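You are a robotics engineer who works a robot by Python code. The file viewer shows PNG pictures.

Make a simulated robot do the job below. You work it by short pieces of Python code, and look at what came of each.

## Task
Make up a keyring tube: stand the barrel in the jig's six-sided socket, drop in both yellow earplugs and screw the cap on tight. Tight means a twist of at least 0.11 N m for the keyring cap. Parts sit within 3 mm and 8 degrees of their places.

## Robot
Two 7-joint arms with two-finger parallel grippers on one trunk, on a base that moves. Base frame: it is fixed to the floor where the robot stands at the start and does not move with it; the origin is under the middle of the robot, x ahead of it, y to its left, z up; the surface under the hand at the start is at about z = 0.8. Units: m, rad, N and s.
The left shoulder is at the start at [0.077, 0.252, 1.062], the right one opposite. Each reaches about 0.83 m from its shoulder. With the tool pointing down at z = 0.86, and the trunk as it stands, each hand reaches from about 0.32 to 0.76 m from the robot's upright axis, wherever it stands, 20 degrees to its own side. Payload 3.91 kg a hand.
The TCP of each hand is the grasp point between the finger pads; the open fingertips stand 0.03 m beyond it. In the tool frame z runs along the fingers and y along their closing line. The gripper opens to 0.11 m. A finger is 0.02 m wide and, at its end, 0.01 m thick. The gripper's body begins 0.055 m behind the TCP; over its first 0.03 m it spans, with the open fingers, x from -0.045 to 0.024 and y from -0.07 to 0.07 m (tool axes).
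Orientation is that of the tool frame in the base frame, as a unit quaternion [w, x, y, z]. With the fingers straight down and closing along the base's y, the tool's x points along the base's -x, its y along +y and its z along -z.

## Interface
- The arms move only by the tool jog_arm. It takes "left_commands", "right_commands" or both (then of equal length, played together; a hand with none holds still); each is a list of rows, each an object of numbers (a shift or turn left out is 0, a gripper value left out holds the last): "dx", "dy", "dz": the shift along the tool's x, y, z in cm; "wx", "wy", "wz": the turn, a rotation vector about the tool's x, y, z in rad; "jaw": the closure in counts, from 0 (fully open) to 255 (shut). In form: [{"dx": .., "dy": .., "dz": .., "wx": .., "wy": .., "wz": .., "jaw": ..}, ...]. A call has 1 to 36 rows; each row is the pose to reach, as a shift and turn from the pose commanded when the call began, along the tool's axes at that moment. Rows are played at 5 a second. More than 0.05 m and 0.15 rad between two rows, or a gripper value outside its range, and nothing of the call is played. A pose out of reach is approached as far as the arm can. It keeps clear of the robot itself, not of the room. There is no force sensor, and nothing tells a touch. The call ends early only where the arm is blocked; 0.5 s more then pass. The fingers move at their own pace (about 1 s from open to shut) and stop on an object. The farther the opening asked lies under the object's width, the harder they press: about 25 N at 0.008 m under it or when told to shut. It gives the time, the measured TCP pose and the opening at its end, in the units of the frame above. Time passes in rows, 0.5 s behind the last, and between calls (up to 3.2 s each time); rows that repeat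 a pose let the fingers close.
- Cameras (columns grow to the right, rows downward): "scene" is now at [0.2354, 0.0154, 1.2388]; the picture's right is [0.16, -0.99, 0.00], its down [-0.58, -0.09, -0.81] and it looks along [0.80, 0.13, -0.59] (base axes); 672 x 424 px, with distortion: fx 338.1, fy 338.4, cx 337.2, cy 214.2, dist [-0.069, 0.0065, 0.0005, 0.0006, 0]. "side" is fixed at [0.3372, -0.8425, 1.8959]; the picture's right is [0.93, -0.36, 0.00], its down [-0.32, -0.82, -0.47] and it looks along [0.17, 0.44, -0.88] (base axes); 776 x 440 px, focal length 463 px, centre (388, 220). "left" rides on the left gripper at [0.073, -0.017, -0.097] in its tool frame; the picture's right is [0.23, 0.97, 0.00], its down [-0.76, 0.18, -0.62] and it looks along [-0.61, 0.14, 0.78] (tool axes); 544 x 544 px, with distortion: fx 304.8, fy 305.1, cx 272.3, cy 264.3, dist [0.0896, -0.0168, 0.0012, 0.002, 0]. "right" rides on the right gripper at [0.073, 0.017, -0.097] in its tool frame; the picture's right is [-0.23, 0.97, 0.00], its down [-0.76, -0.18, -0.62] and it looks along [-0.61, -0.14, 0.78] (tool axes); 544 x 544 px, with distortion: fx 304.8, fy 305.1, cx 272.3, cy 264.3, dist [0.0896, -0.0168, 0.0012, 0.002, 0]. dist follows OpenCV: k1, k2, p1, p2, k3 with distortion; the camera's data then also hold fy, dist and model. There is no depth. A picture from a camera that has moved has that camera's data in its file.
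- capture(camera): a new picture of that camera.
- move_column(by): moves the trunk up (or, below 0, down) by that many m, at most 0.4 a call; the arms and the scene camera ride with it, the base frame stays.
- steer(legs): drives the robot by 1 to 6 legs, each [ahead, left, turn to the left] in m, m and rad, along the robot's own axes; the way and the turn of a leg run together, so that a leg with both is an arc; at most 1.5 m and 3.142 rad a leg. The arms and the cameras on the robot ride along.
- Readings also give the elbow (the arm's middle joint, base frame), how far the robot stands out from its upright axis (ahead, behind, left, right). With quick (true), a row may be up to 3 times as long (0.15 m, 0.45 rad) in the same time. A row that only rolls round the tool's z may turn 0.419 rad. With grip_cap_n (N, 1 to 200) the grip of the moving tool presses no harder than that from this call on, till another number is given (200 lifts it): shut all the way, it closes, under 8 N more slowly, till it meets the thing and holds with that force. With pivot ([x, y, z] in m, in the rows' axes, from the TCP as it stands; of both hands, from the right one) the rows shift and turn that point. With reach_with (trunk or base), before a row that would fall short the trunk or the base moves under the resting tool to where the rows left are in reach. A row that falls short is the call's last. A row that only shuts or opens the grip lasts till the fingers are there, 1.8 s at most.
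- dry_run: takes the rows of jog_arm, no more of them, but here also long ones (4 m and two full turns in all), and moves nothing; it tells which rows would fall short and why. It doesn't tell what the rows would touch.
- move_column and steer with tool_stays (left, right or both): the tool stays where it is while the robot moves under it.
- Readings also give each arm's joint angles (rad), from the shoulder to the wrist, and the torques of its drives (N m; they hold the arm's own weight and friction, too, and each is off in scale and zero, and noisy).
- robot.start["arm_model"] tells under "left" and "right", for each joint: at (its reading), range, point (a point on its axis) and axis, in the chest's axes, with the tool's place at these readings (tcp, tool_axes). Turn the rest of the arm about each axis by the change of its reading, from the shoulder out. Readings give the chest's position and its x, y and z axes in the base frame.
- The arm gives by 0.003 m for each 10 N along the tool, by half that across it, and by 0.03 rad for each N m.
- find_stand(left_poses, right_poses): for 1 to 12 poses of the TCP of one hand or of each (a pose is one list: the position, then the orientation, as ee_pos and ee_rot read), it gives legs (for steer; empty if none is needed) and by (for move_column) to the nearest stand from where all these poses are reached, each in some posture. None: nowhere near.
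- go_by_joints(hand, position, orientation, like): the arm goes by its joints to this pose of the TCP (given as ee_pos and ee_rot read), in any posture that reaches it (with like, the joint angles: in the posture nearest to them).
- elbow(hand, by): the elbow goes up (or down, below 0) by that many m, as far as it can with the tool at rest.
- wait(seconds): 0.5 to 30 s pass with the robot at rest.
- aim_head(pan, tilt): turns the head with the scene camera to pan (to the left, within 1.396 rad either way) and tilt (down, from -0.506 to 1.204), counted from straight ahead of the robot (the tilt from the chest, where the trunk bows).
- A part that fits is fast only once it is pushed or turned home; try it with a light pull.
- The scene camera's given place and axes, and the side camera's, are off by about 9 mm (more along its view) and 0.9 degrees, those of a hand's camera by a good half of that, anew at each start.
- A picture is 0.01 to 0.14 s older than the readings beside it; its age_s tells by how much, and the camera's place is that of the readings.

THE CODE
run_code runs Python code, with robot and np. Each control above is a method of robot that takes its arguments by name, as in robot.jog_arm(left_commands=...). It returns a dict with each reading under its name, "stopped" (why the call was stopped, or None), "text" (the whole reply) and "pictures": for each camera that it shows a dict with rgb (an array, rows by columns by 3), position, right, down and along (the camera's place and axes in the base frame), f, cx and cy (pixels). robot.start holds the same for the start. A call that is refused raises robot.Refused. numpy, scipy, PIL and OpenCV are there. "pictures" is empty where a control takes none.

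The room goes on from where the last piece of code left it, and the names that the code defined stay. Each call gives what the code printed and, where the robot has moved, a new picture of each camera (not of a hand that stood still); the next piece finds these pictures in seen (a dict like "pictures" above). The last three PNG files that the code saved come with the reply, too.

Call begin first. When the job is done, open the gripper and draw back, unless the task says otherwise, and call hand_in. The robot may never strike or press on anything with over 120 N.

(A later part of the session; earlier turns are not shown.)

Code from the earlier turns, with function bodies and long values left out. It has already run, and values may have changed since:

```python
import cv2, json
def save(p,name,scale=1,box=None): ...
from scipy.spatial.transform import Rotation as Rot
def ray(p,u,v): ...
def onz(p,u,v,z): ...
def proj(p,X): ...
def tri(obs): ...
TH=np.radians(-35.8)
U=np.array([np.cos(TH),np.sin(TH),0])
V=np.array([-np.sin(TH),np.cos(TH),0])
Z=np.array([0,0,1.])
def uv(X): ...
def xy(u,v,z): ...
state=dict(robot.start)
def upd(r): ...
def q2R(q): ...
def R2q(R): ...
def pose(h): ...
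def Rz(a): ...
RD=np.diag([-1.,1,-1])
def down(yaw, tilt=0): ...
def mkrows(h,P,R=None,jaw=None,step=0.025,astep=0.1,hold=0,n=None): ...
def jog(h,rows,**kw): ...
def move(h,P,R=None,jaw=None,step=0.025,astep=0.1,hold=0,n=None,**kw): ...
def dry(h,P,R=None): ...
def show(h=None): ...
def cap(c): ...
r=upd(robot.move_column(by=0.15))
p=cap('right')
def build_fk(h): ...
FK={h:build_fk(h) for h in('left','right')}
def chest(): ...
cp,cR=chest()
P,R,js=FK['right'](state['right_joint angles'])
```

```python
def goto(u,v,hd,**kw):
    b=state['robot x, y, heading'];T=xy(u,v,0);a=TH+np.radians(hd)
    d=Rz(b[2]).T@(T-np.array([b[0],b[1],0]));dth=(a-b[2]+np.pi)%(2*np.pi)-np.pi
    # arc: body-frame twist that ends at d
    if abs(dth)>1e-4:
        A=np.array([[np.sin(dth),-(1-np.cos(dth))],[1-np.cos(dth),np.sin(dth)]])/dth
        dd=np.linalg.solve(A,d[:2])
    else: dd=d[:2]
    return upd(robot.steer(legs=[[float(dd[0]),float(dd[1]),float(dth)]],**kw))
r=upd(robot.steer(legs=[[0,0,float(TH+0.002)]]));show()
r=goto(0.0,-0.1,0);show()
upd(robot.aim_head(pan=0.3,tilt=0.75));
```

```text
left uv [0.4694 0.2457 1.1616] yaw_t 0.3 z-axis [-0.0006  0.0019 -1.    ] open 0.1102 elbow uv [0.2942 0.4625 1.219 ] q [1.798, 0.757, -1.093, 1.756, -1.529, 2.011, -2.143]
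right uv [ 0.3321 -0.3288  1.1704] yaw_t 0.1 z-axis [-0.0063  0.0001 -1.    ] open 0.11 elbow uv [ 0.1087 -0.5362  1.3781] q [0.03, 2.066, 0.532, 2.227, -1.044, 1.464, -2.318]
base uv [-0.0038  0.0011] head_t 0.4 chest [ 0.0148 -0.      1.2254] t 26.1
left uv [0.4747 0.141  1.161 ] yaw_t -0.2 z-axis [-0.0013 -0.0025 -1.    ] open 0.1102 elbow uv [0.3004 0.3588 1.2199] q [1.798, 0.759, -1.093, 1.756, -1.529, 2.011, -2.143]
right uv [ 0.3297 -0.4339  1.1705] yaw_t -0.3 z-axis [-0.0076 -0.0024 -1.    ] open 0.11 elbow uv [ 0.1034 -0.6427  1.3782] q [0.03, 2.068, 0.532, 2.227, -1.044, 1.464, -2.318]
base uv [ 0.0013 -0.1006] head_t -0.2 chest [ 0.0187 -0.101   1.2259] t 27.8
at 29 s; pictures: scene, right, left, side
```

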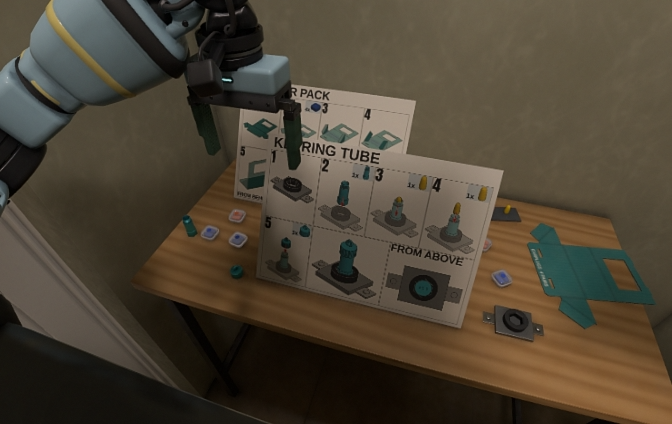

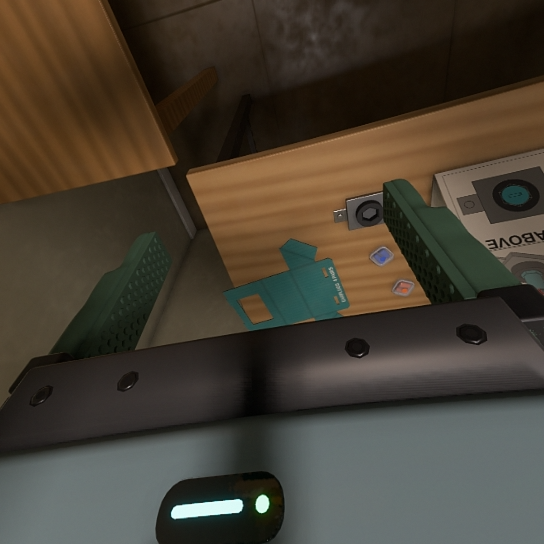

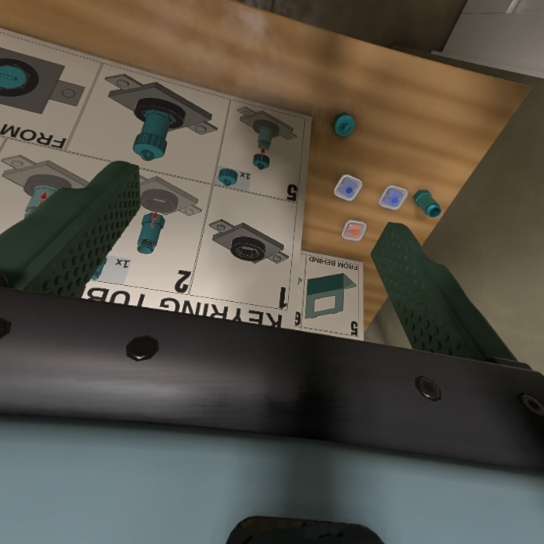

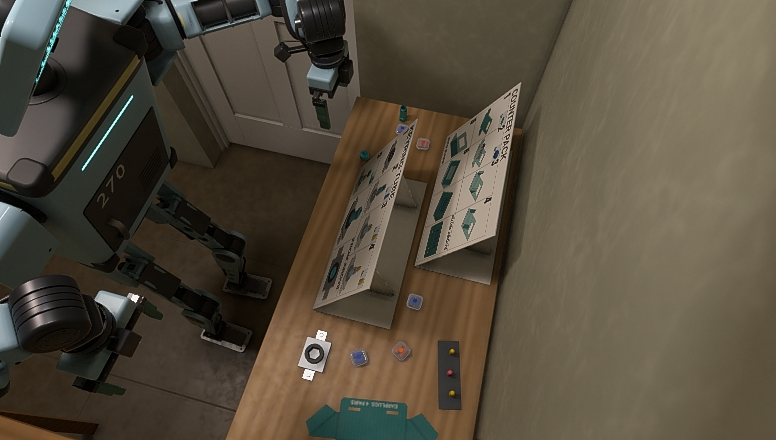

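```python
def ori(yaw,tilt=0,roll=0):
    return Rz(TH+np.radians(yaw))@Rot.from_rotvec([0,-np.radians(tilt),0]).as_matrix()@Rot.from_rotvec([np.radians(roll),0,0]).as_matrix()@RD
calL=[]
plan=[(0.47,0.10,1.06,0,0,0),(0.46,0.08,1.0,0,22,0),(0.46,0.02,1.02,30,10,0),(0.46,0.02,1.02,55,0,15),(0.46,0.05,1.0,10,5,22),(0.46,0.12,1.0,0,5,-22),(0.46,0.14,1.02,-35,15,-5),(0.45,0.12,1.02,-60,0,-15),(0.47,0.10,1.04,-20,-8,0)]
for u,v,z,y,t,ro in plan:
    txt=dry('left',xy(u,v,z),ori(y,t,ro))
    if 'every row' not in txt: print('skip',txt);continue
    move('left',xy(u,v,z),ori(y,t,ro),hold=2);show('left')
    calL.append(cap('left'))
def sheet(ps,name,cols=3,crop=(0,0,544,360),scale=1):
    ims=[p['rgb'][crop[1]:crop[3],crop[0]:crop[2]] for p in ps]
    while len(ims)%cols: ims.append(ims[0]*0)
    save(np.vstack([np.hstack(ims[i:i+cols]) for i in range(0,len(ims),cols)]),name,scale)
sheet(calL,'a.png')
```

```text
left uv [0.4699 0.098  1.0572] yaw_t -0.2 z-axis [ 0.  0. -1.] open 0.1102 elbow uv [0.3018 0.355  1.2037] q [1.765, 0.752, -1.374, 1.843, -1.597, 1.719, -2.058]
base uv [ 0.0013 -0.1011] head_t -0.2 chest [ 0.0177 -0.1026  1.2247] t 30.7
left uv [0.4583 0.0809 1.0032] yaw_t 0.2 z-axis [ 0.3731  0.0016 -0.9278] open 0.1102 elbow uv [0.2834 0.3711 1.1772] q [1.663, 0.822, -1.485, 2.147, -2.082, 1.501, -1.806]
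base uv [ 0.0013 -0.1011] head_t -0.2 chest [ 0.0178 -0.1027  1.2246] t 32.0
left uv [0.4602 0.0206 1.0196] yaw_t 29.8 z-axis [ 0.1538  0.0849 -0.9844] open 0.1102 elbow uv [0.3337 0.2951 1.1744] q [1.679, 0.546, -1.405, 1.911, -1.861, 1.74, -1.297]
base uv [ 0.0013 -0.1011] head_t -0.2 chest [ 0.0177 -0.1025  1.2246] t 33.8
left uv [0.4612 0.0197 1.0188] yaw_t 55.4 z-axis [-0.216   0.1504 -0.9647] open 0.1102 elbow uv [0.3551 0.2614 1.2058] q [1.808, 0.438, -1.56, 1.595, -1.47, 1.789, -0.998]
base uv [ 0.0013 -0.1011] head_t -0.2 chest [ 0.0178 -0.1027  1.2246] t 35.4
left uv [0.4593 0.0504 1.0013] yaw_t 9.9 z-axis [ 0.0152  0.3764 -0.9263] open 0.1102 elbow uv [0.3539 0.2667 1.228 ] q [1.892, 0.447, -1.751, 1.766, -1.681, 1.773, -1.634]
base uv [ 0.0013 -0.1011] head_t -0.2 chest [ 0.0183 -0.1037  1.2268] t 37.7
left uv [0.4608 0.1184 1.0006] yaw_t -0.3 z-axis [ 0.0842 -0.3704 -0.925 ] open 0.1102 elbow uv [0.2352 0.4158 1.1946] q [1.724, 1.025, -1.545, 1.946, -1.497, 1.162, -2.274]
base uv [ 0.0013 -0.1011] head_t -0.2 chest [ 0.018  -0.1024  1.2258] t 39.9
left uv [0.4599 0.1414 1.0199] yaw_t -34.7 z-axis [ 0.1552 -0.2212 -0.9628] open 0.1102 elbow uv [0.2346 0.4201 1.2085] q [1.784, 1.044, -1.538, 2.014, -1.621, 1.285, -2.784]
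base uv [ 0.0013 -0.1011] head_t -0.2 chest [ 0.0178 -0.1022  1.2258] t 41.8
skip left hand would fall short: row 4, 5, 6 (row 4: joint 7 at its end (1 is at the shoulder); short by 0.004 m and 0.105 rad; another posture of the arm reaches the last pose; with reach_with the robot looks for a place from which the rows are in reach)
left uv [0.4705 0.0997 1.038 ] yaw_t -20.1 z-axis [-0.1301  0.0526 -0.9901] open 0.1102 elbow uv [0.3121 0.3405 1.2314] q [1.902, 0.702, -1.614, 1.735, -1.452, 1.663, -2.452]
base uv [ 0.0013 -0.1011] head_t -0.2 chest [ 0.0191 -0.1017  1.227 ] t 43.4
at 43 s; pictures: scene, left, side, a.png
```

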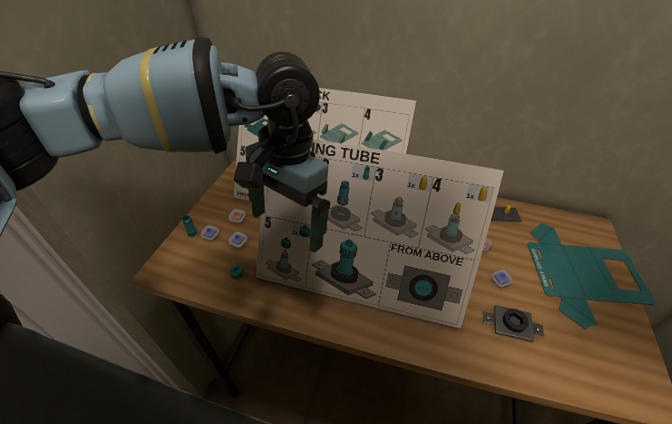

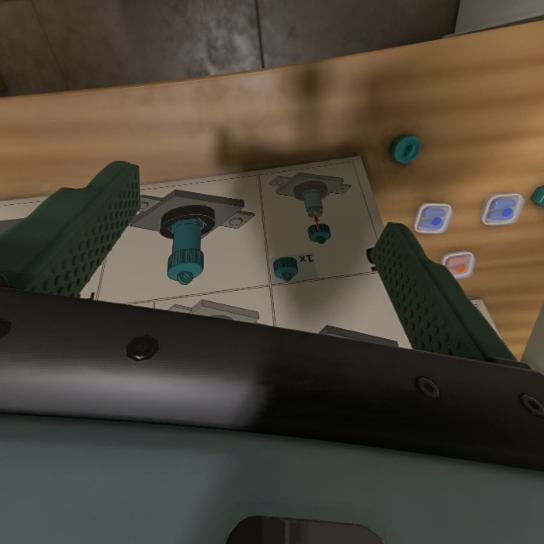

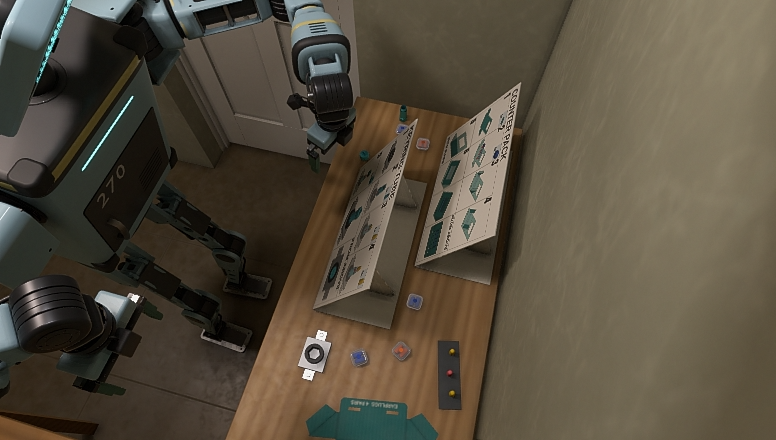

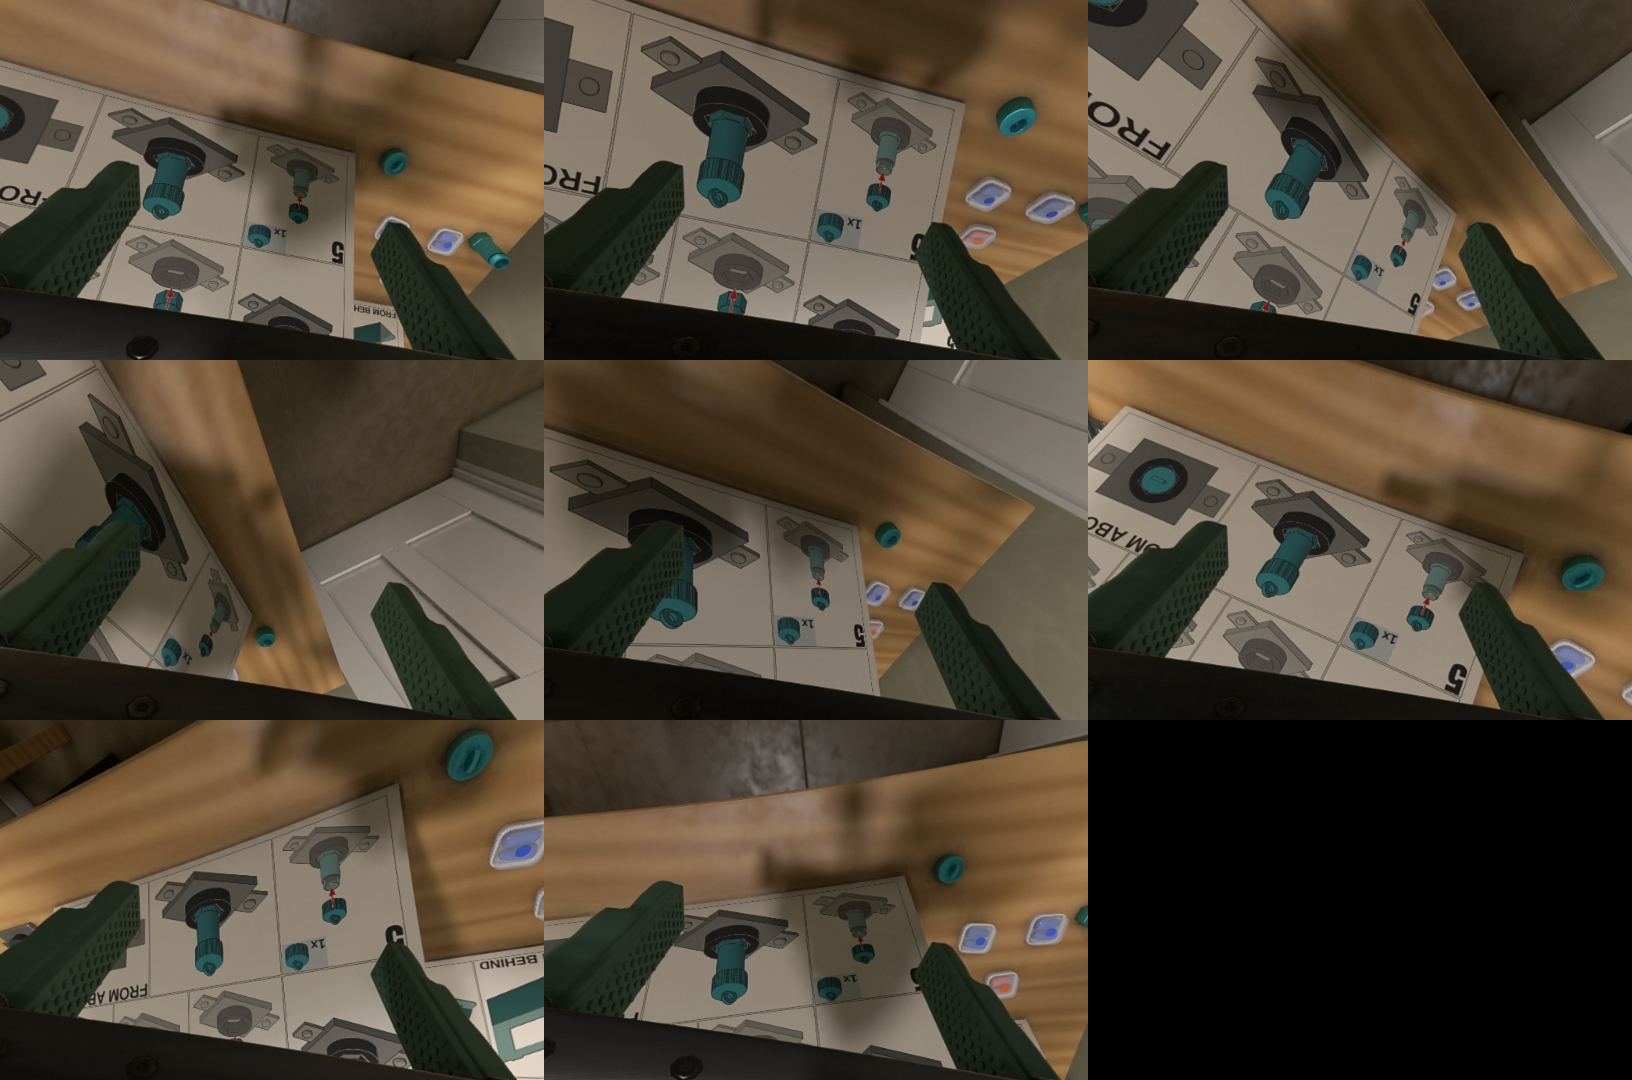

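```python
from scipy.optimize import least_squares
def camR(p):
    M=np.stack([p['right'],p['down'],p['along']],1);u_,s_,vt=np.linalg.svd(M);return u_@vt
for p in calL:
    print(p['tR'].T@(p['position']-p['tp']), Rot.from_matrix(p['tR'].T@camR(p)).as_rotvec())
def fingermask(h):
    m=np.full((544,544),255,np.uint8)
    if h=='left':
        cv2.fillPoly(m,[np.array([(0,222),(55,180),(85,178),(108,154),(146,158),(147,215),(92,292),(400,338),(364,255),(385,215),(412,217),(432,250),(455,262),(520,352),(544,356),(544,544),(0,544)])],0)
    else:
        cv2.fillPoly(m,[np.array([(0,380),(45,345),(100,268),(138,228),(162,226),(178,262),(142,343),(420,298),(376,218),(378,175),(412,172),(432,200),(455,202),(515,280),(544,280),(544,544),(0,544)])],0)
    return m
def corrected(p,x):
    q=dict(p);R=camR(p);R2=R@Rot.from_rotvec(x[3:6]).as_matrix()
    q['position']=np.array(p['position'])+R@x[:3];q['right'],q['down'],q['along']=R2.T
    return q
def boardframe(b):
    O=xy(0.515,0,0.81);e1=-V;e2=(0.52*U+Z)/np.hypot(0.52,1);n=np.cross(e1,e2)
    Rb=np.stack([e1,e2,n],1)@Rot.from_rotvec([b[0],b[1],0]).as_matrix()
    return O+Rb[:,2]*b[2],Rb
RES=0.0006
gs,gt=np.meshgrid(np.arange(-0.22,0.22,RES),np.arange(0.31,-0.01,-RES))
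def rect(p,h,b):
    O,Rb=boardframe(b);X=O+gs[...,None]*Rb[:,0]+gt[...,None]*Rb[:,1]
    X=X.reshape(-1,3);c=(X-p['position'])@camR(p)
    px=fproj(p,c).reshape(gs.shape+(2,)).astype(np.float32)
    ok=((c[:,2]>0.03)&(np.hypot(c[:,0],c[:,1])<1.3*c[:,2])).reshape(gs.shape)
    g=cv2.cvtColor(p['rgb'],cv2.COLOR_RGB2GRAY).astype(np.float32)
    im=cv2.remap(g,px[...,0],px[...,1],cv2.INTER_CUBIC)
    m=(cv2.remap(fingermask(h),px[...,0],px[...,1],cv2.INTER_NEAREST)>0)&ok
    return im,m,px
def fproj(p,c):
    x=c[:,0]/c[:,2];y=c[:,1]/c[:,2];k1,k2,p1,p2,k3=p.get('dist',np.zeros(5));r2=x*x+y*y
    f=1+k1*r2+k2*r2*r2
    return np.stack([p['f']*(x*f+2*p1*x*y+p2*(r2+2*x*x))+p['cx'],p.get('fy',p['f'])*(y*f+p1*(r2+2*y*y)+2*p2*x*y)+p['cy']],1)
def proj(p,X): return fproj(p,(np.atleast_2d(np.array(X,float))-p['position'])@camR(p))
rs=[rect(p,'left',[0,0,0]) for p in calL]
ims=[(im*m).clip(0,255).astype(np.uint8) for im,m,_ in rs]
save(np.vstack([np.hstack(ims[:4]),np.hstack(ims[4:])]),'a.png',0.6)
```

```text
[ 0.0737 -0.0159 -0.098 ] [-0.5668 -0.4521  1.2866]
[ 0.0737 -0.0176 -0.0969] [-0.5657 -0.4522  1.2859]
[ 0.0751 -0.0158 -0.0978] [-0.5684 -0.4515  1.2889]
[ 0.0735 -0.0157 -0.0968] [-0.5669 -0.4483  1.2907]
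[ 0.0746 -0.0165 -0.0968] [-0.5681 -0.451   1.2866]
[ 0.0739 -0.0169 -0.0963] [-0.5673 -0.4508  1.2877]
[ 0.0741 -0.0183 -0.0967] [-0.5683 -0.4519  1.2874]
[ 0.0745 -0.0172 -0.0974] [-0.5663 -0.4512  1.2867]
at 43 s; pictures: a.png
```

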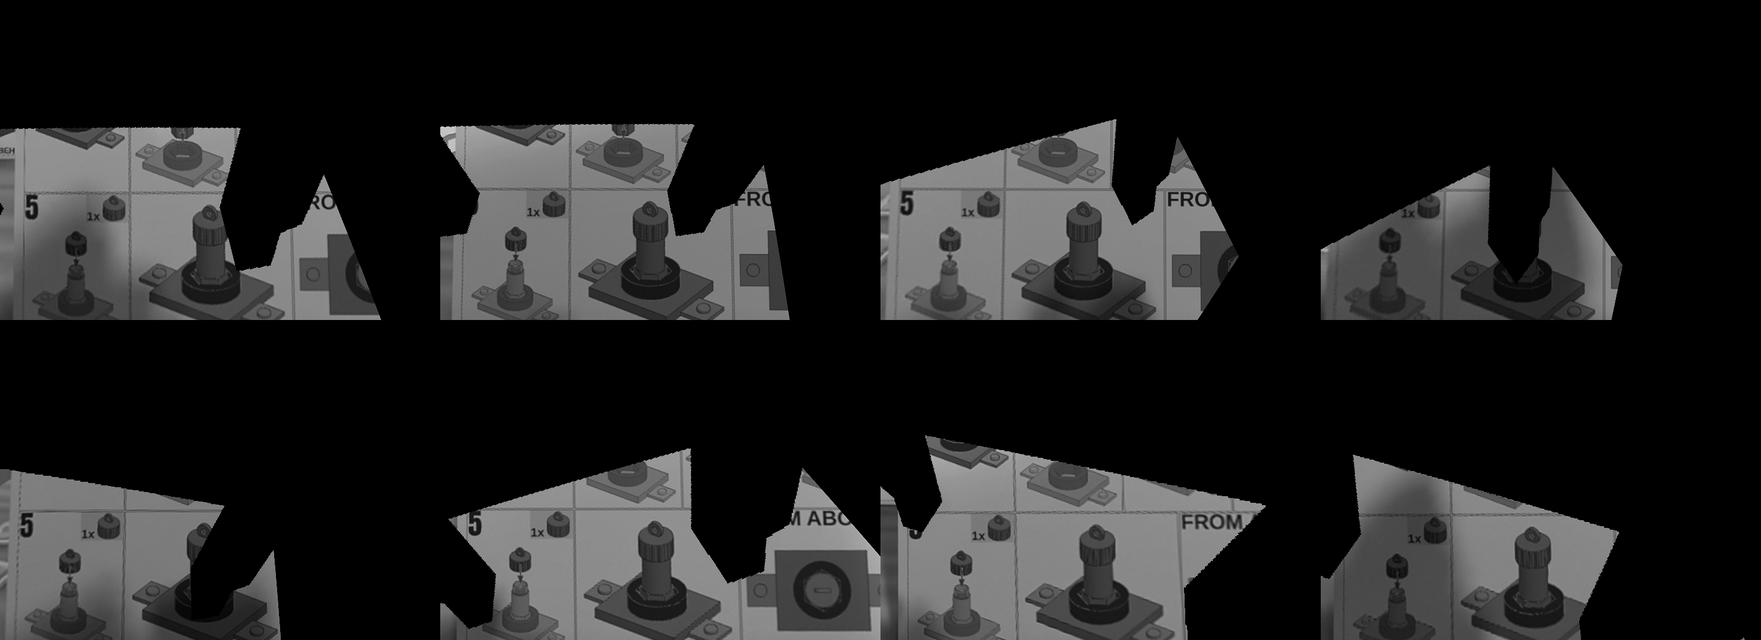

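```python
gs,gt=np.meshgrid(np.arange(-0.22,0.22,RES),np.arange(0.31,-0.04,-RES))
def hp(im): 
    l=np.log(np.clip(im,3,None));return cv2.GaussianBlur(l,(0,0),0.8)-cv2.GaussianBlur(l,(0,0),6)
def match(ps,h,b,srch,W=16,minc=0.85):
    rs=[rect(p,h,b) for p in ps];H=[hp(r[0]) for r in rs]
    tracks=[];used=np.zeros(gs.shape,np.uint8)
    order=np.argsort([-r[1].sum() for r in rs])
    inb=(np.abs(gs)<0.195)&(gt>-0.005)&(gt<0.28)
    for a in order:
        m=cv2.erode((rs[a][1]).astype(np.uint8),np.ones((2*W+9,2*W+9),np.uint8),borderValue=0)*(used==0)*inb
        pts=cv2.goodFeaturesToTrack(H[a],120,0.05,14,mask=m.astype(np.uint8),blockSize=13)
        if pts is None: continue
        for x,y in pts[:,0].astype(int):
            T=H[a][y-W:y+W+1,x-W:x+W+1];tr={a:rs[a][2][y,x].astype(float)}
            for j in range(len(ps)):
                if j==a: continue
                y0,x0=max(0,y-W-srch),max(0,x-W-srch)
                A=H[j][y0:y+W+srch+1,x0:x+W+srch+1]
                cc=cv2.matchTemplate(A,T,cv2.TM_CCOEFF_NORMED);iy,ix=np.unravel_index(cc.argmax(),cc.shape)
                if cc[iy,ix]<minc or iy in(0,cc.shape[0]-1) or ix in(0,cc.shape[1]-1): continue
                cx_,cy_=x0+ix+W,y0+iy+W
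                if not rs[j][1][cy_-W:cy_+W+1,cx_-W:cx_+W+1].all(): continue
                c=cc[iy-1:iy+2,ix-1:ix+2].astype(float)
                g=np.array([c[1,2]-c[1,0],c[2,1]-c[0,1]])/2;hxy=(c[2,2]+c[0,0]-c[0,2]-c[2,0])/4
                Hs=np.array([[c[1,2]+c[1,0]-2*c[1,1],hxy],[hxy,c[2,1]+c[0,1]-2*c[1,1]]]);d=-np.linalg.solve(Hs,g)
                if np.abs(d).max()>1: continue
                tr[j]=np.array([cv2.getRectSubPix(np.ascontiguousarray(rs[j][2][...,k]),(1,1),(cx_+d[0],cy_+d[1]))[0,0] for k in(0,1)],float)
            if len(tr)>=3: tracks.append(tr);cv2.circle(used,(int(x),int(y)),12,1,-1)
    return tracks
def ba(ps,tracks,x0,b0,sp=0.0005,sr=0.001):
    n=len(ps);obs=[(i,j,tr[j]) for i,tr in enumerate(tracks) for j in tr]
    I=np.array([o[0] for o in obs]);J=np.array([o[1] for o in obs]);PX=np.array([o[2] for o in obs])
    D=np.array([camR(ps[j]).T@ray(ps[j],*px)[1] for j,px in zip(J,PX)])
    def f(z):
        x=z[:6];b=z[6:9];e=z[9:].reshape(n,6);O,Rb=boardframe(b)
        qs=[corrected(p,x+e[k]) for k,p in enumerate(ps)]
        Rs=np.array([camR(q) for q in qs]);Os=np.array([q['position'] for q in qs])
        w=np.einsum('nij,nj->ni',Rs[J],D);t=((O-Os[J])@Rb[:,2])/(w@Rb[:,2]);X=Os[J]+w*t[:,None]
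        wt=1/t**2
        M=np.stack([np.bincount(I,X[:,k]*wt) for k in range(3)],1)/np.bincount(I,wt)[:,None]
        c=np.einsum('nji,nj->ni',Rs[J],M[I]-Os[J])
        r=(fproj(ps[0],c)-PX).ravel()/0.3
        r=np.sign(r)*np.sqrt(2*np.log1p(r*r/2))
        return np.concatenate([r,(e[:,:3]/sp).ravel(),(e[:,3:]/sr).ravel(),x[:3]/0.005,x[3:]/0.01])
    s=least_squares(f,np.concatenate([x0,b0,np.zeros(6*n)]),x_scale=0.001)
    cov=np.linalg.inv(s.jac.T@s.jac)
    print('obs',len(obs),'median px',np.median(np.abs(s.fun[:2*len(obs)]))*0.3)
    return s.x[:6],s.x[6:9],s.x[9:].reshape(n,6),np.sqrt(np.diag(cov))[:9]
xL=np.zeros(6);bB=np.zeros(3)
for srch in(25,8,4):
    tr=match([corrected(p,xL) for p in calL],'left',bB,srch,minc=0.8 if srch>10 else 0.88)
    xL,bB,e,sd=ba(calL,tr,xL,bB)
    print(len(tr),xL*1000,bB,sd*1000)
print(e*1000)
```

```text
obs 919 median px 0.041189909128081785
150 [ 1.0584  2.6252  4.1314  2.0345 12.3216 -4.3475] [-0.0429  0.004   0.0168] [0.6461 0.7537 1.6063 1.0398 1.9215 1.8157 1.1595 2.2025 0.6752]
obs 708 median px 0.032313483572423786
112 [ 0.9462  2.6393  4.1344  1.8852 12.321  -3.3409] [-0.0428  0.0036  0.017 ] [0.6546 0.7636 1.6137 1.0881 1.941  1.891  1.1648 2.2738 0.6791]
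obs 731 median px 0.033133496501599836
116 [ 1.0754  2.6337  4.1783  1.8608 12.0789 -3.7571] [-0.0431  0.0038  0.017 ] [0.6493 0.7595 1.6118 1.0789 1.925  1.8603 1.1505 2.2515 0.6772]
[[-0.4133 -0.5697 -0.4162  0.8793 -0.2368  0.9438]
 [ 0.6119  0.1977  0.2691 -0.1894  0.767  -0.3966]
 [-0.6429 -0.1886  0.6165  0.0714  0.0982 -0.4656]
 [ 0.3932  0.2061 -0.1289  0.0268 -0.0753  0.0212]
 [-0.1971 -0.0401 -0.294  -0.2693 -0.56   -0.1564]
 [ 0.4959  0.26    0.0721 -0.4977  0.5165 -0.6644]
 [-0.1768  0.2715 -0.0046 -0.01   -0.3923 -0.0378]
 [-0.0603 -0.1105 -0.0723  0.0075  0.0033  0.7182]]
at 43 s; pictures: none, as the robot has not moved
```

```python
def nominal(ps):
    return np.mean([p['tR'].T@(p['position']-p['tp']) for p in ps],0),Rot.from_matrix([p['tR'].T@camR(p) for p in ps]).mean().as_matrix()
NOM={'left':nominal(calL)};print(NOM)
XC={'left':xL,'right':np.zeros(6)}
def toolcam(h,p):
    t,R=NOM[h];q=dict(p);q['position']=t;q['right'],q['down'],q['along']=R.T
    return corrected(q,XC[h])
def jaw(h,val,n=1,**kw): return jog(h,[dict(jaw=val)]*n,**kw)
move('left',xy(0.46,0.08,1.0),ori(0,22,0))
fl=[]
for j in(0,100,190,255):
    jaw('left',j,2);fl.append(cap('left'));print(j,state['left_opening'])
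jaw('left',0)
def zoom(p,box,s,marks=(),lines=(),gain=1.0,grid=0):
    im=cv2.resize(p['rgb'][box[1]:box[3],box[0]:box[2]],None,fx=s,fy=s,interpolation=cv2.INTER_CUBIC)
    if gain!=1: im=(255*(im/255.)**(1/gain)).astype(np.uint8)
    im=np.ascontiguousarray(im)
    f=lambda a:((np.array(a,float)-box[:2]+0.5)*s-0.5)
    for m in marks: cv2.circle(im,tuple(np.round(f(m)).astype(int)),2,(255,0,0),-1)
    for l in lines: cv2.polylines(im,[np.round(f(l)*16).astype(np.int32)],False,(255,255,0),1,cv2.LINE_AA,4)
    if grid:
        for x in range(-(-box[0]//grid)*grid,box[2],grid):
            X=int(f((x,0))[0]);cv2.line(im,(X,0),(X,8),(255,255,255),1);cv2.putText(im,str(x),(X-12,22),0,0.4,(255,255,255),1)
        for y in range(-(-box[1]//grid)*grid,box[3],grid):
            Y=int(f((0,y))[1]);cv2.line(im,(0,Y),(8,Y),(255,255,255),1);cv2.putText(im,str(y),(10,Y+4),0,0.4,(255,255,255),1)
    return im
def fingerlines(h,p):
    q=toolcam(h,p);o=p['open']/2
    return [proj(q,[[0.01,s*o,-0.02],[0.01,s*o,0.03],[-0.01,s*o,0.03],[-0.01,s*o,-0.02]]) for s in(1,-1)]
ims=[zoom(p,(80,140,440,340),2.5,lines=fingerlines('left',p),gain=1.8) for p in fl]
save(np.vstack([np.hstack(ims[:2]),np.hstack(ims[2:])]),'a.png')
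```

```text
{'left': (array([ 0.0741, -0.0167, -0.0971]), array([[ 0.2268, -0.7614, -0.6074],
       [ 0.9739,  0.1777,  0.1409],
       [ 0.0006, -0.6235,  0.7818]]))}
0 0.1102
100 0.0671
190 0.0283
255 0.0001
at 50 s; pictures: scene, left, side, a.png
```

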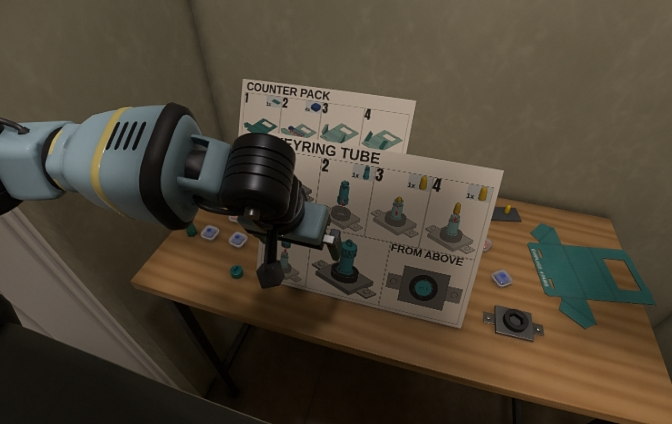

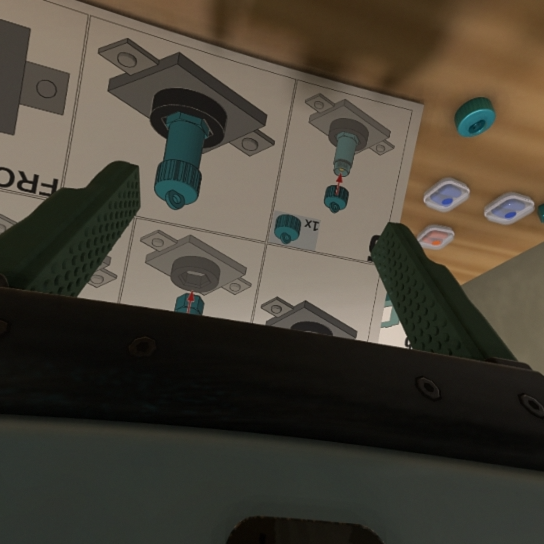

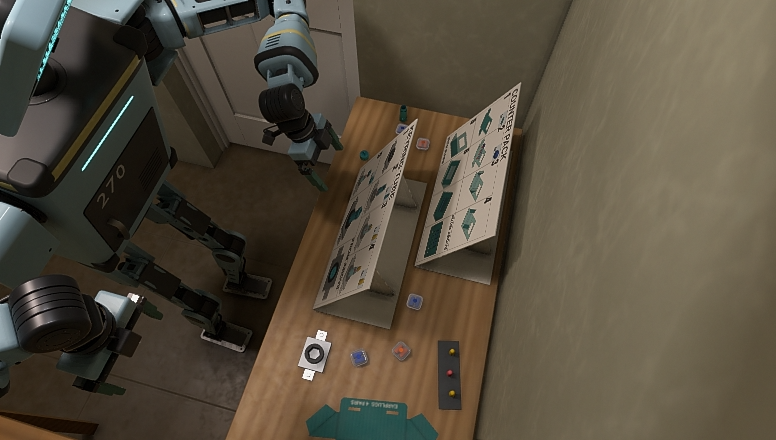

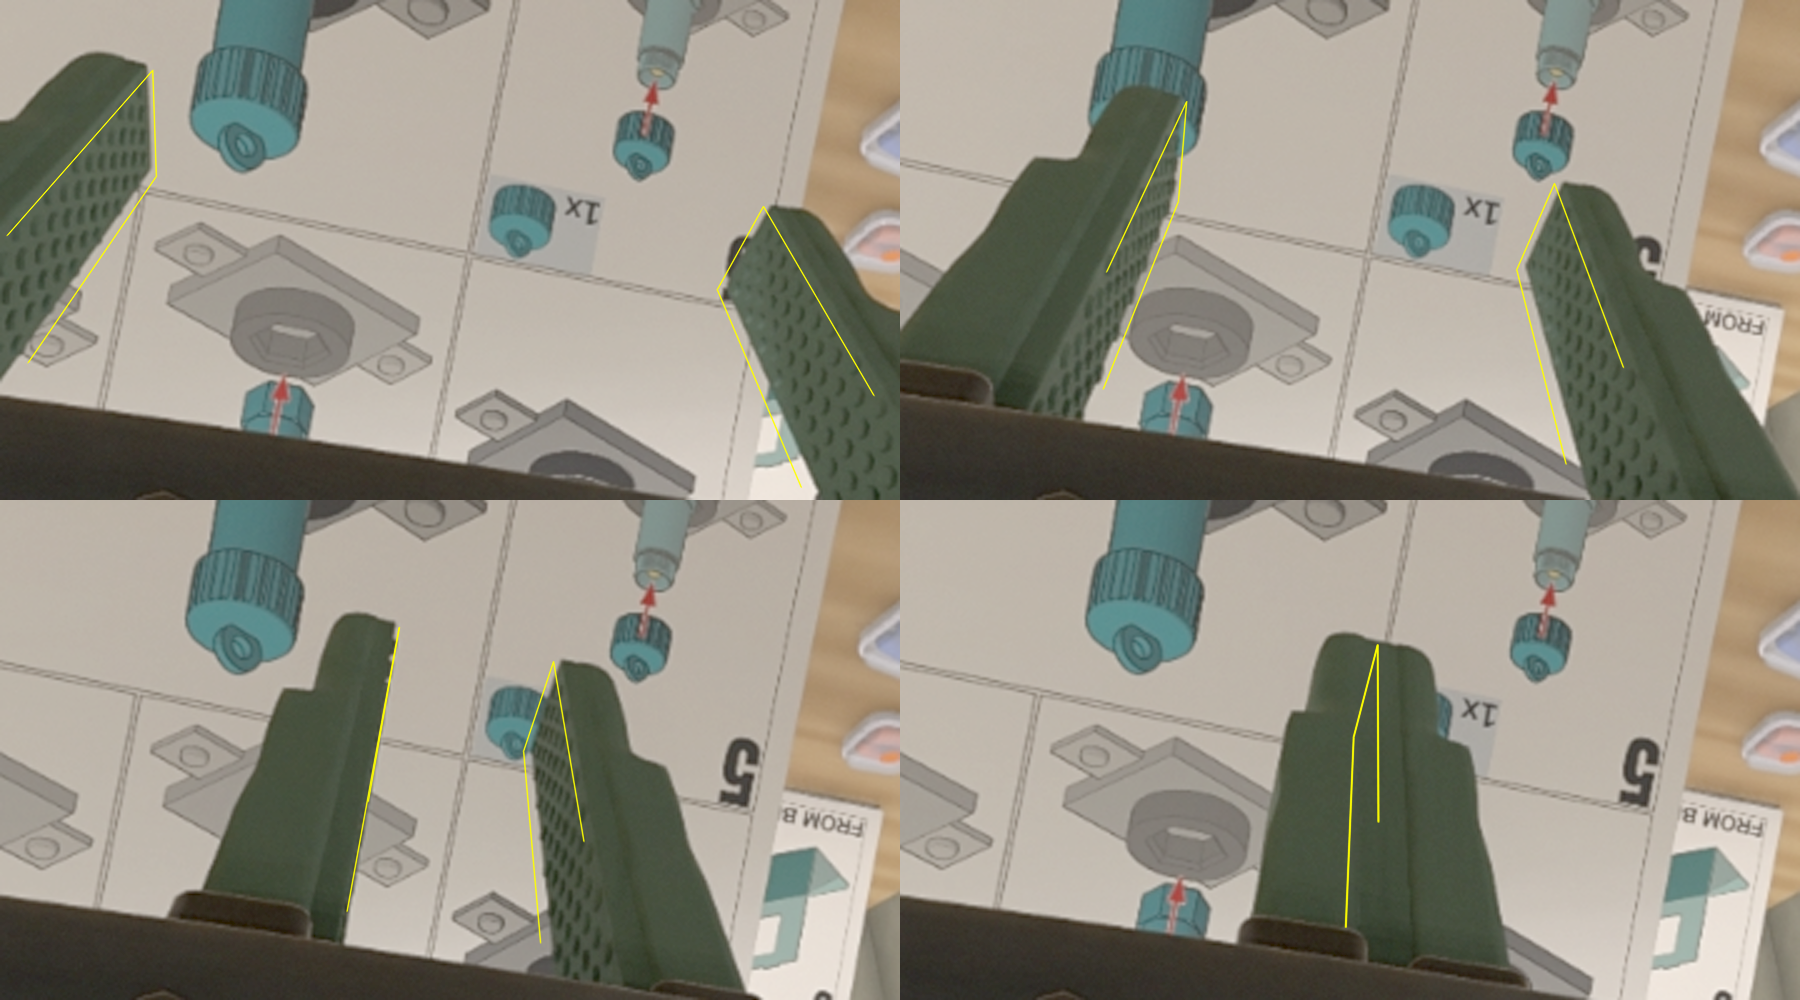

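```python
move('left',xy(0.42,0.27,1.08),ori(0));show('left')
move('right',xy(0.44,-0.25,1.08),ori(0));show('right')
calR=[]
plan=[(0.47,-0.10,1.06,0,0,0),(0.46,-0.08,1.0,0,22,0),(0.46,-0.02,1.02,-30,10,0),(0.46,0.0,1.02,-60,0,-5),(0.46,0.05,1.0,-85,0,0),(0.46,-0.04,1.0,-10,5,-22),(0.46,-0.12,1.0,0,5,22),(0.46,-0.14,1.02,35,15,5),(0.47,-0.10,1.04,20,-8,0),(0.47,-0.10,0.95,0,30,0),(0.47,-0.10,1.12,0,5,0)]
for u,v,z,y,t,ro in plan:
    txt=dry('right',xy(u,v,z),ori(y,t,ro))
    if 'every row' not in txt: print('skip',txt);continue
    move('right',xy(u,v,z),ori(y,t,ro),hold=2)
    calR.append(cap('right'))
show('right')
sheet(calR,'a.png',cols=4,scale=0.7)
NOM['right']=nominal(calR);print(NOM['right'])
xR=np.zeros(6);bR=bB.copy()
for srch in(25,8,4):
    tr=match([corrected(p,xR) for p in calR],'right',bR,srch,minc=0.8 if srch>10 else 0.88)
    xR,bR,e,sd=ba(calR,tr,xR,bR)
    print(len(tr),xR*1000,bR,sd*1000)
print(e*1000);XC['right']=xR
```

```text
left uv [0.4205 0.2701 1.0794] yaw_t 0.1 z-axis [ 0.0019  0.0006 -1.    ] open 0.1098 elbow uv [0.1741 0.4567 1.2377] q [1.96, 1.243, -1.564, 1.97, -1.494, 1.66, -2.403]
base uv [ 0.0013 -0.1011] head_t -0.2 chest [ 0.0174 -0.1025  1.2286] t 52.7
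right uv [ 0.4388 -0.2494  1.081 ] yaw_t -0.1 z-axis [-0.0013 -0.0025 -1.    ] open 0.11 elbow uv [ 0.3047 -0.5145  1.3416] q [-0.812, 2.566, 1.136, 1.901, -1.239, 1.306, -1.955]
base uv [ 0.0012 -0.1011] head_t -0.2 chest [ 0.0177 -0.1033  1.2256] t 55.3
skip right hand would fall short: row 2, 3, 4, 5, 6, 7 (row 2: joint 1, 2 at its end (1 is at the shoulder); short by 0.022 m and 0.0 rad; another posture of the arm reaches the last pose; with reach_with the robot looks for a place from which the rows are in reach)
skip right hand would fall short: row 2, 3, 4, 5, 6, 7, 8 (row 2: joint 1, 2 at its end (1 is at the shoulder); short by 0.018 m and 0.035 rad; another posture of the arm reaches the last pose; with reach_with the robot looks for a place from which the rows are in reach)
skip right hand would fall short: row 2, 3, 4, 5, 6, 7, 8, 9, 10 (row 2: joint 1, 2 at its end (1 is at the shoulder); short by 0.024 m and 0.052 rad; another posture of the arm reaches the last pose; with reach_with the robot looks for a place from which the rows are in reach)
skip right hand would fall short: row 2, 3, 4, 5, 6, 7, 8, 9, 10, 11 (row 2: joint 1, 2 at its end (1 is at the shoulder); short by 0.025 m and 0.105 rad; another posture of the arm reaches the last pose; with reach_with the robot looks for a place from which the rows are in reach)
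skip right hand would fall short: row 2, 3, 4, 5, 6, 7, 8, 9, 10, 11, 12, 13, 14, 15 (row 2: joint 1, 2 at its end (1 is at the shoulder); short by 0.018 m and 0.087 rad; another posture of the arm reaches the last pose; with reach_with the robot looks for a place from which the rows are in reach)
skip right hand would fall short: row 1, 2, 3, 4, 5, 6, 7, 8, 9, 10 (row 1: joint 1, 2 at its end (1 is at the shoulder); short by 0.005 m and 0.017 rad; another posture of the arm reaches the last pose; with reach_with the robot looks for a place from which the rows are in reach)
skip right hand would fall short: row 3, 4, 5, 6, 7 (row 3: joint 1, 2 at its end (1 is at the shoulder); short by 0.005 m and 0.0 rad; another posture of the arm reaches the last pose; with reach_with the robot looks for a place from which the rows are in reach)
skip right hand would fall short: row 3, 4, 5, 6, 7 (row 3: joint 1, 2 at its end (1 is at the shoulder); short by 0.01 m and 0.052 rad; another posture of the arm reaches the last pose; with reach_with the robot looks for a place from which the rows are in reach)
skip right hand would fall short: row 2, 3, 4, 5, 6, 7 (row 2: joint 1, 2 at its end (1 is at the shoulder); short by 0.024 m and 0.052 rad; another posture of the arm reaches the last pose; with reach_with the robot looks for a place from which the rows are in reach)
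skip right hand would fall short: row 2, 3, 4, 5, 6, 7, 8, 9 (row 2: joint 1, 2 at its end (1 is at the shoulder); short by 0.006 m and 0.017 rad; another posture of the arm reaches the last pose; with reach_with the robot looks for a place from which the rows are in reach)
skip right hand would fall short: row 2, 3, 4, 5, 6, 7 (row 2: joint 1, 2 at its end (1 is at the shoulder); short by 0.022 m and 0.017 rad; another posture of the arm reaches the last pose; with reach_with the robot looks for a place from which the rows are in reach)
right uv [ 0.4388 -0.2494  1.081 ] yaw_t -0.1 z-axis [-0.0013 -0.0025 -1.    ] open 0.11 elbow uv [ 0.3047 -0.5145  1.3416] q [-0.812, 2.566, 1.136, 1.901, -1.239, 1.306, -1.955]
base uv [ 0.0012 -0.1011] head_t -0.2 chest [ 0.0177 -0.1033  1.2256] t 55.3
Traceback (most recent call last):
  File "code13", line 12, in <module>
    sheet(calR,'a.png',cols=4,scale=0.7)
    ~~~~~^^^^^^^^^^^^^^^^^^^^^^^^^^^^^^^
  File "code9", line 14, in sheet
    save(np.vstack([np.hstack(ims[i:i+cols]) for i in range(0,len(ims),cols)]),name,scale)
         ~~~~~~~~~^^^^^^^^^^^^^^^^^^^^^^^^^^^^^^^^^^^^^^^^^^^^^^^^^^^^^^^^^^^^
ValueError: need at least one array to concatenate
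at 55 s; pictures: scene, right, left, side
```

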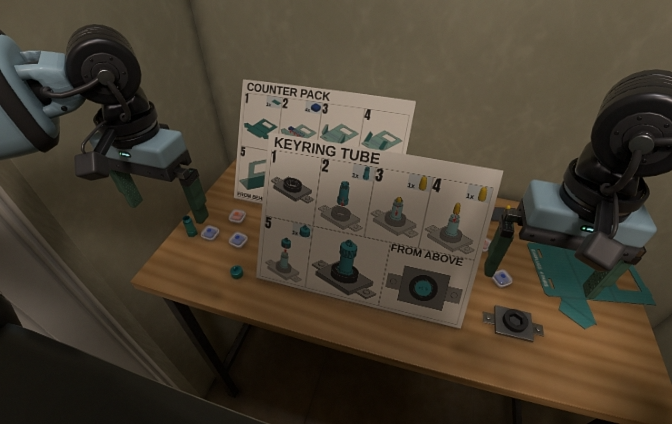

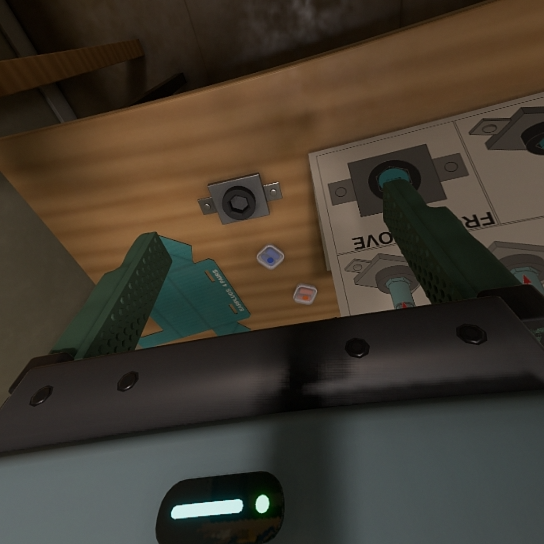

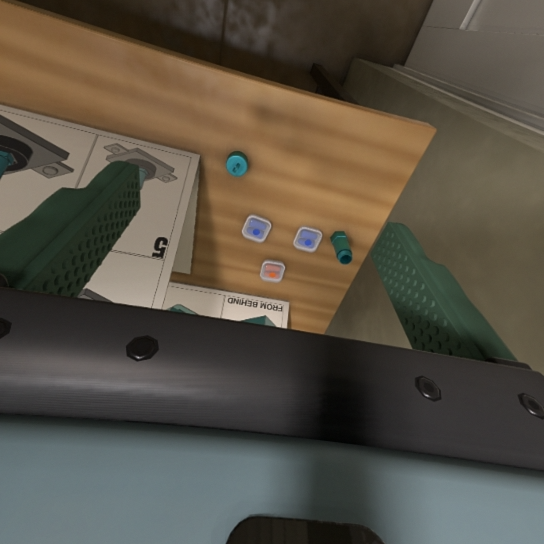

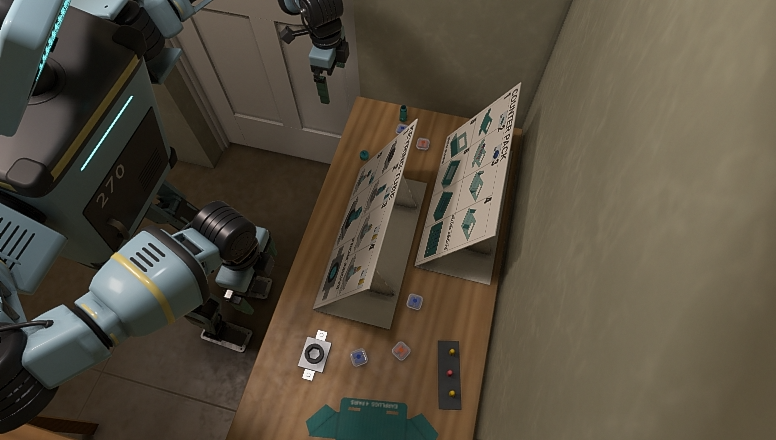

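```python
print(dry('right',xy(0.40,-0.42,1.08),ori(0)))
move('right',xy(0.40,-0.42,1.08),ori(0));show('right')
upd(robot.elbow(hand='right',by=-0.15));show('right')
```

```text
every row is in reach
right uv [ 0.4015 -0.4189  1.0789] yaw_t 0.2 z-axis [-0.0012  0.0038 -1.    ] open 0.11 elbow uv [ 0.185  -0.6403  1.3053] q [-0.714, 2.044, 1.025, 2.087, -1.36, 1.429, -2.244]
base uv [ 0.0013 -0.1011] head_t -0.2 chest [ 0.0169 -0.1019  1.2278] t 57.3
right uv [ 0.4015 -0.4191  1.0788] yaw_t 0.1 z-axis [-0.0012  0.0038 -1.    ] open 0.11 elbow uv [ 0.1939 -0.6482  1.2492] q [-1.138, 1.99, 1.529, 2.084, -1.464, 1.627, -2.213]
base uv [ 0.0013 -0.1011] head_t -0.2 chest [ 0.0166 -0.1018  1.2276] t 58.8
at 59 s; pictures: scene, right, side
```

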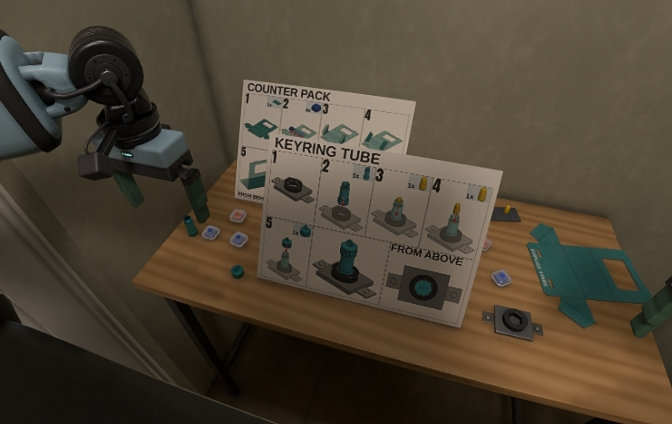

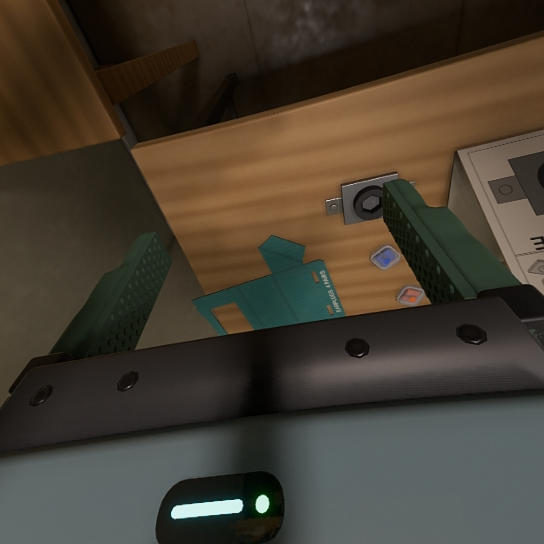

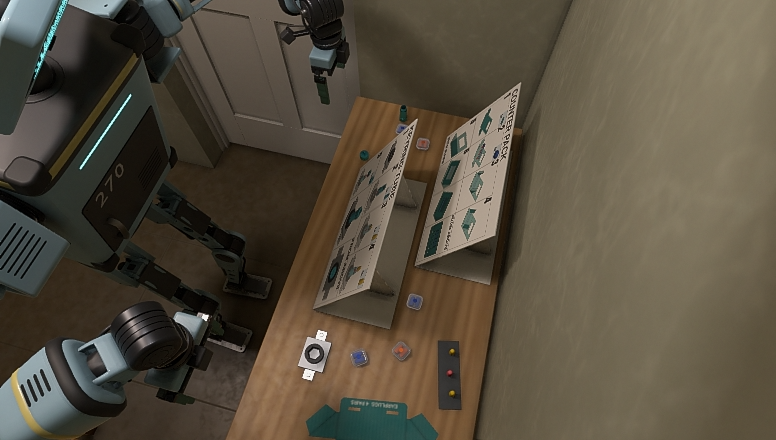

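```python
def gj(h,P,R,like):
    return upd(robot.go_by_joints(hand=h,position=[float(a) for a in P],orientation=R2q(R),like=[float(a) for a in like]))
gj('right',xy(0.41,-0.42,1.08),ori(0),[1.96,1.15,-1.6,2.05,-1.46,1.63,-2.21]);show('right')
```

```text
right uv [ 0.4101 -0.4216  1.0808] yaw_t 0.1 z-axis [ 0.0007  0.0044 -1.    ] open 0.11 elbow uv [ 0.1905 -0.6303  1.3165] q [-0.377, 2.1, 0.813, 2.084, -1.23, 1.384, -2.29]
base uv [ 0.0013 -0.1011] head_t -0.2 chest [ 0.0324 -0.1027  1.1986] t 66.0
at 66 s; pictures: scene, right, side
```

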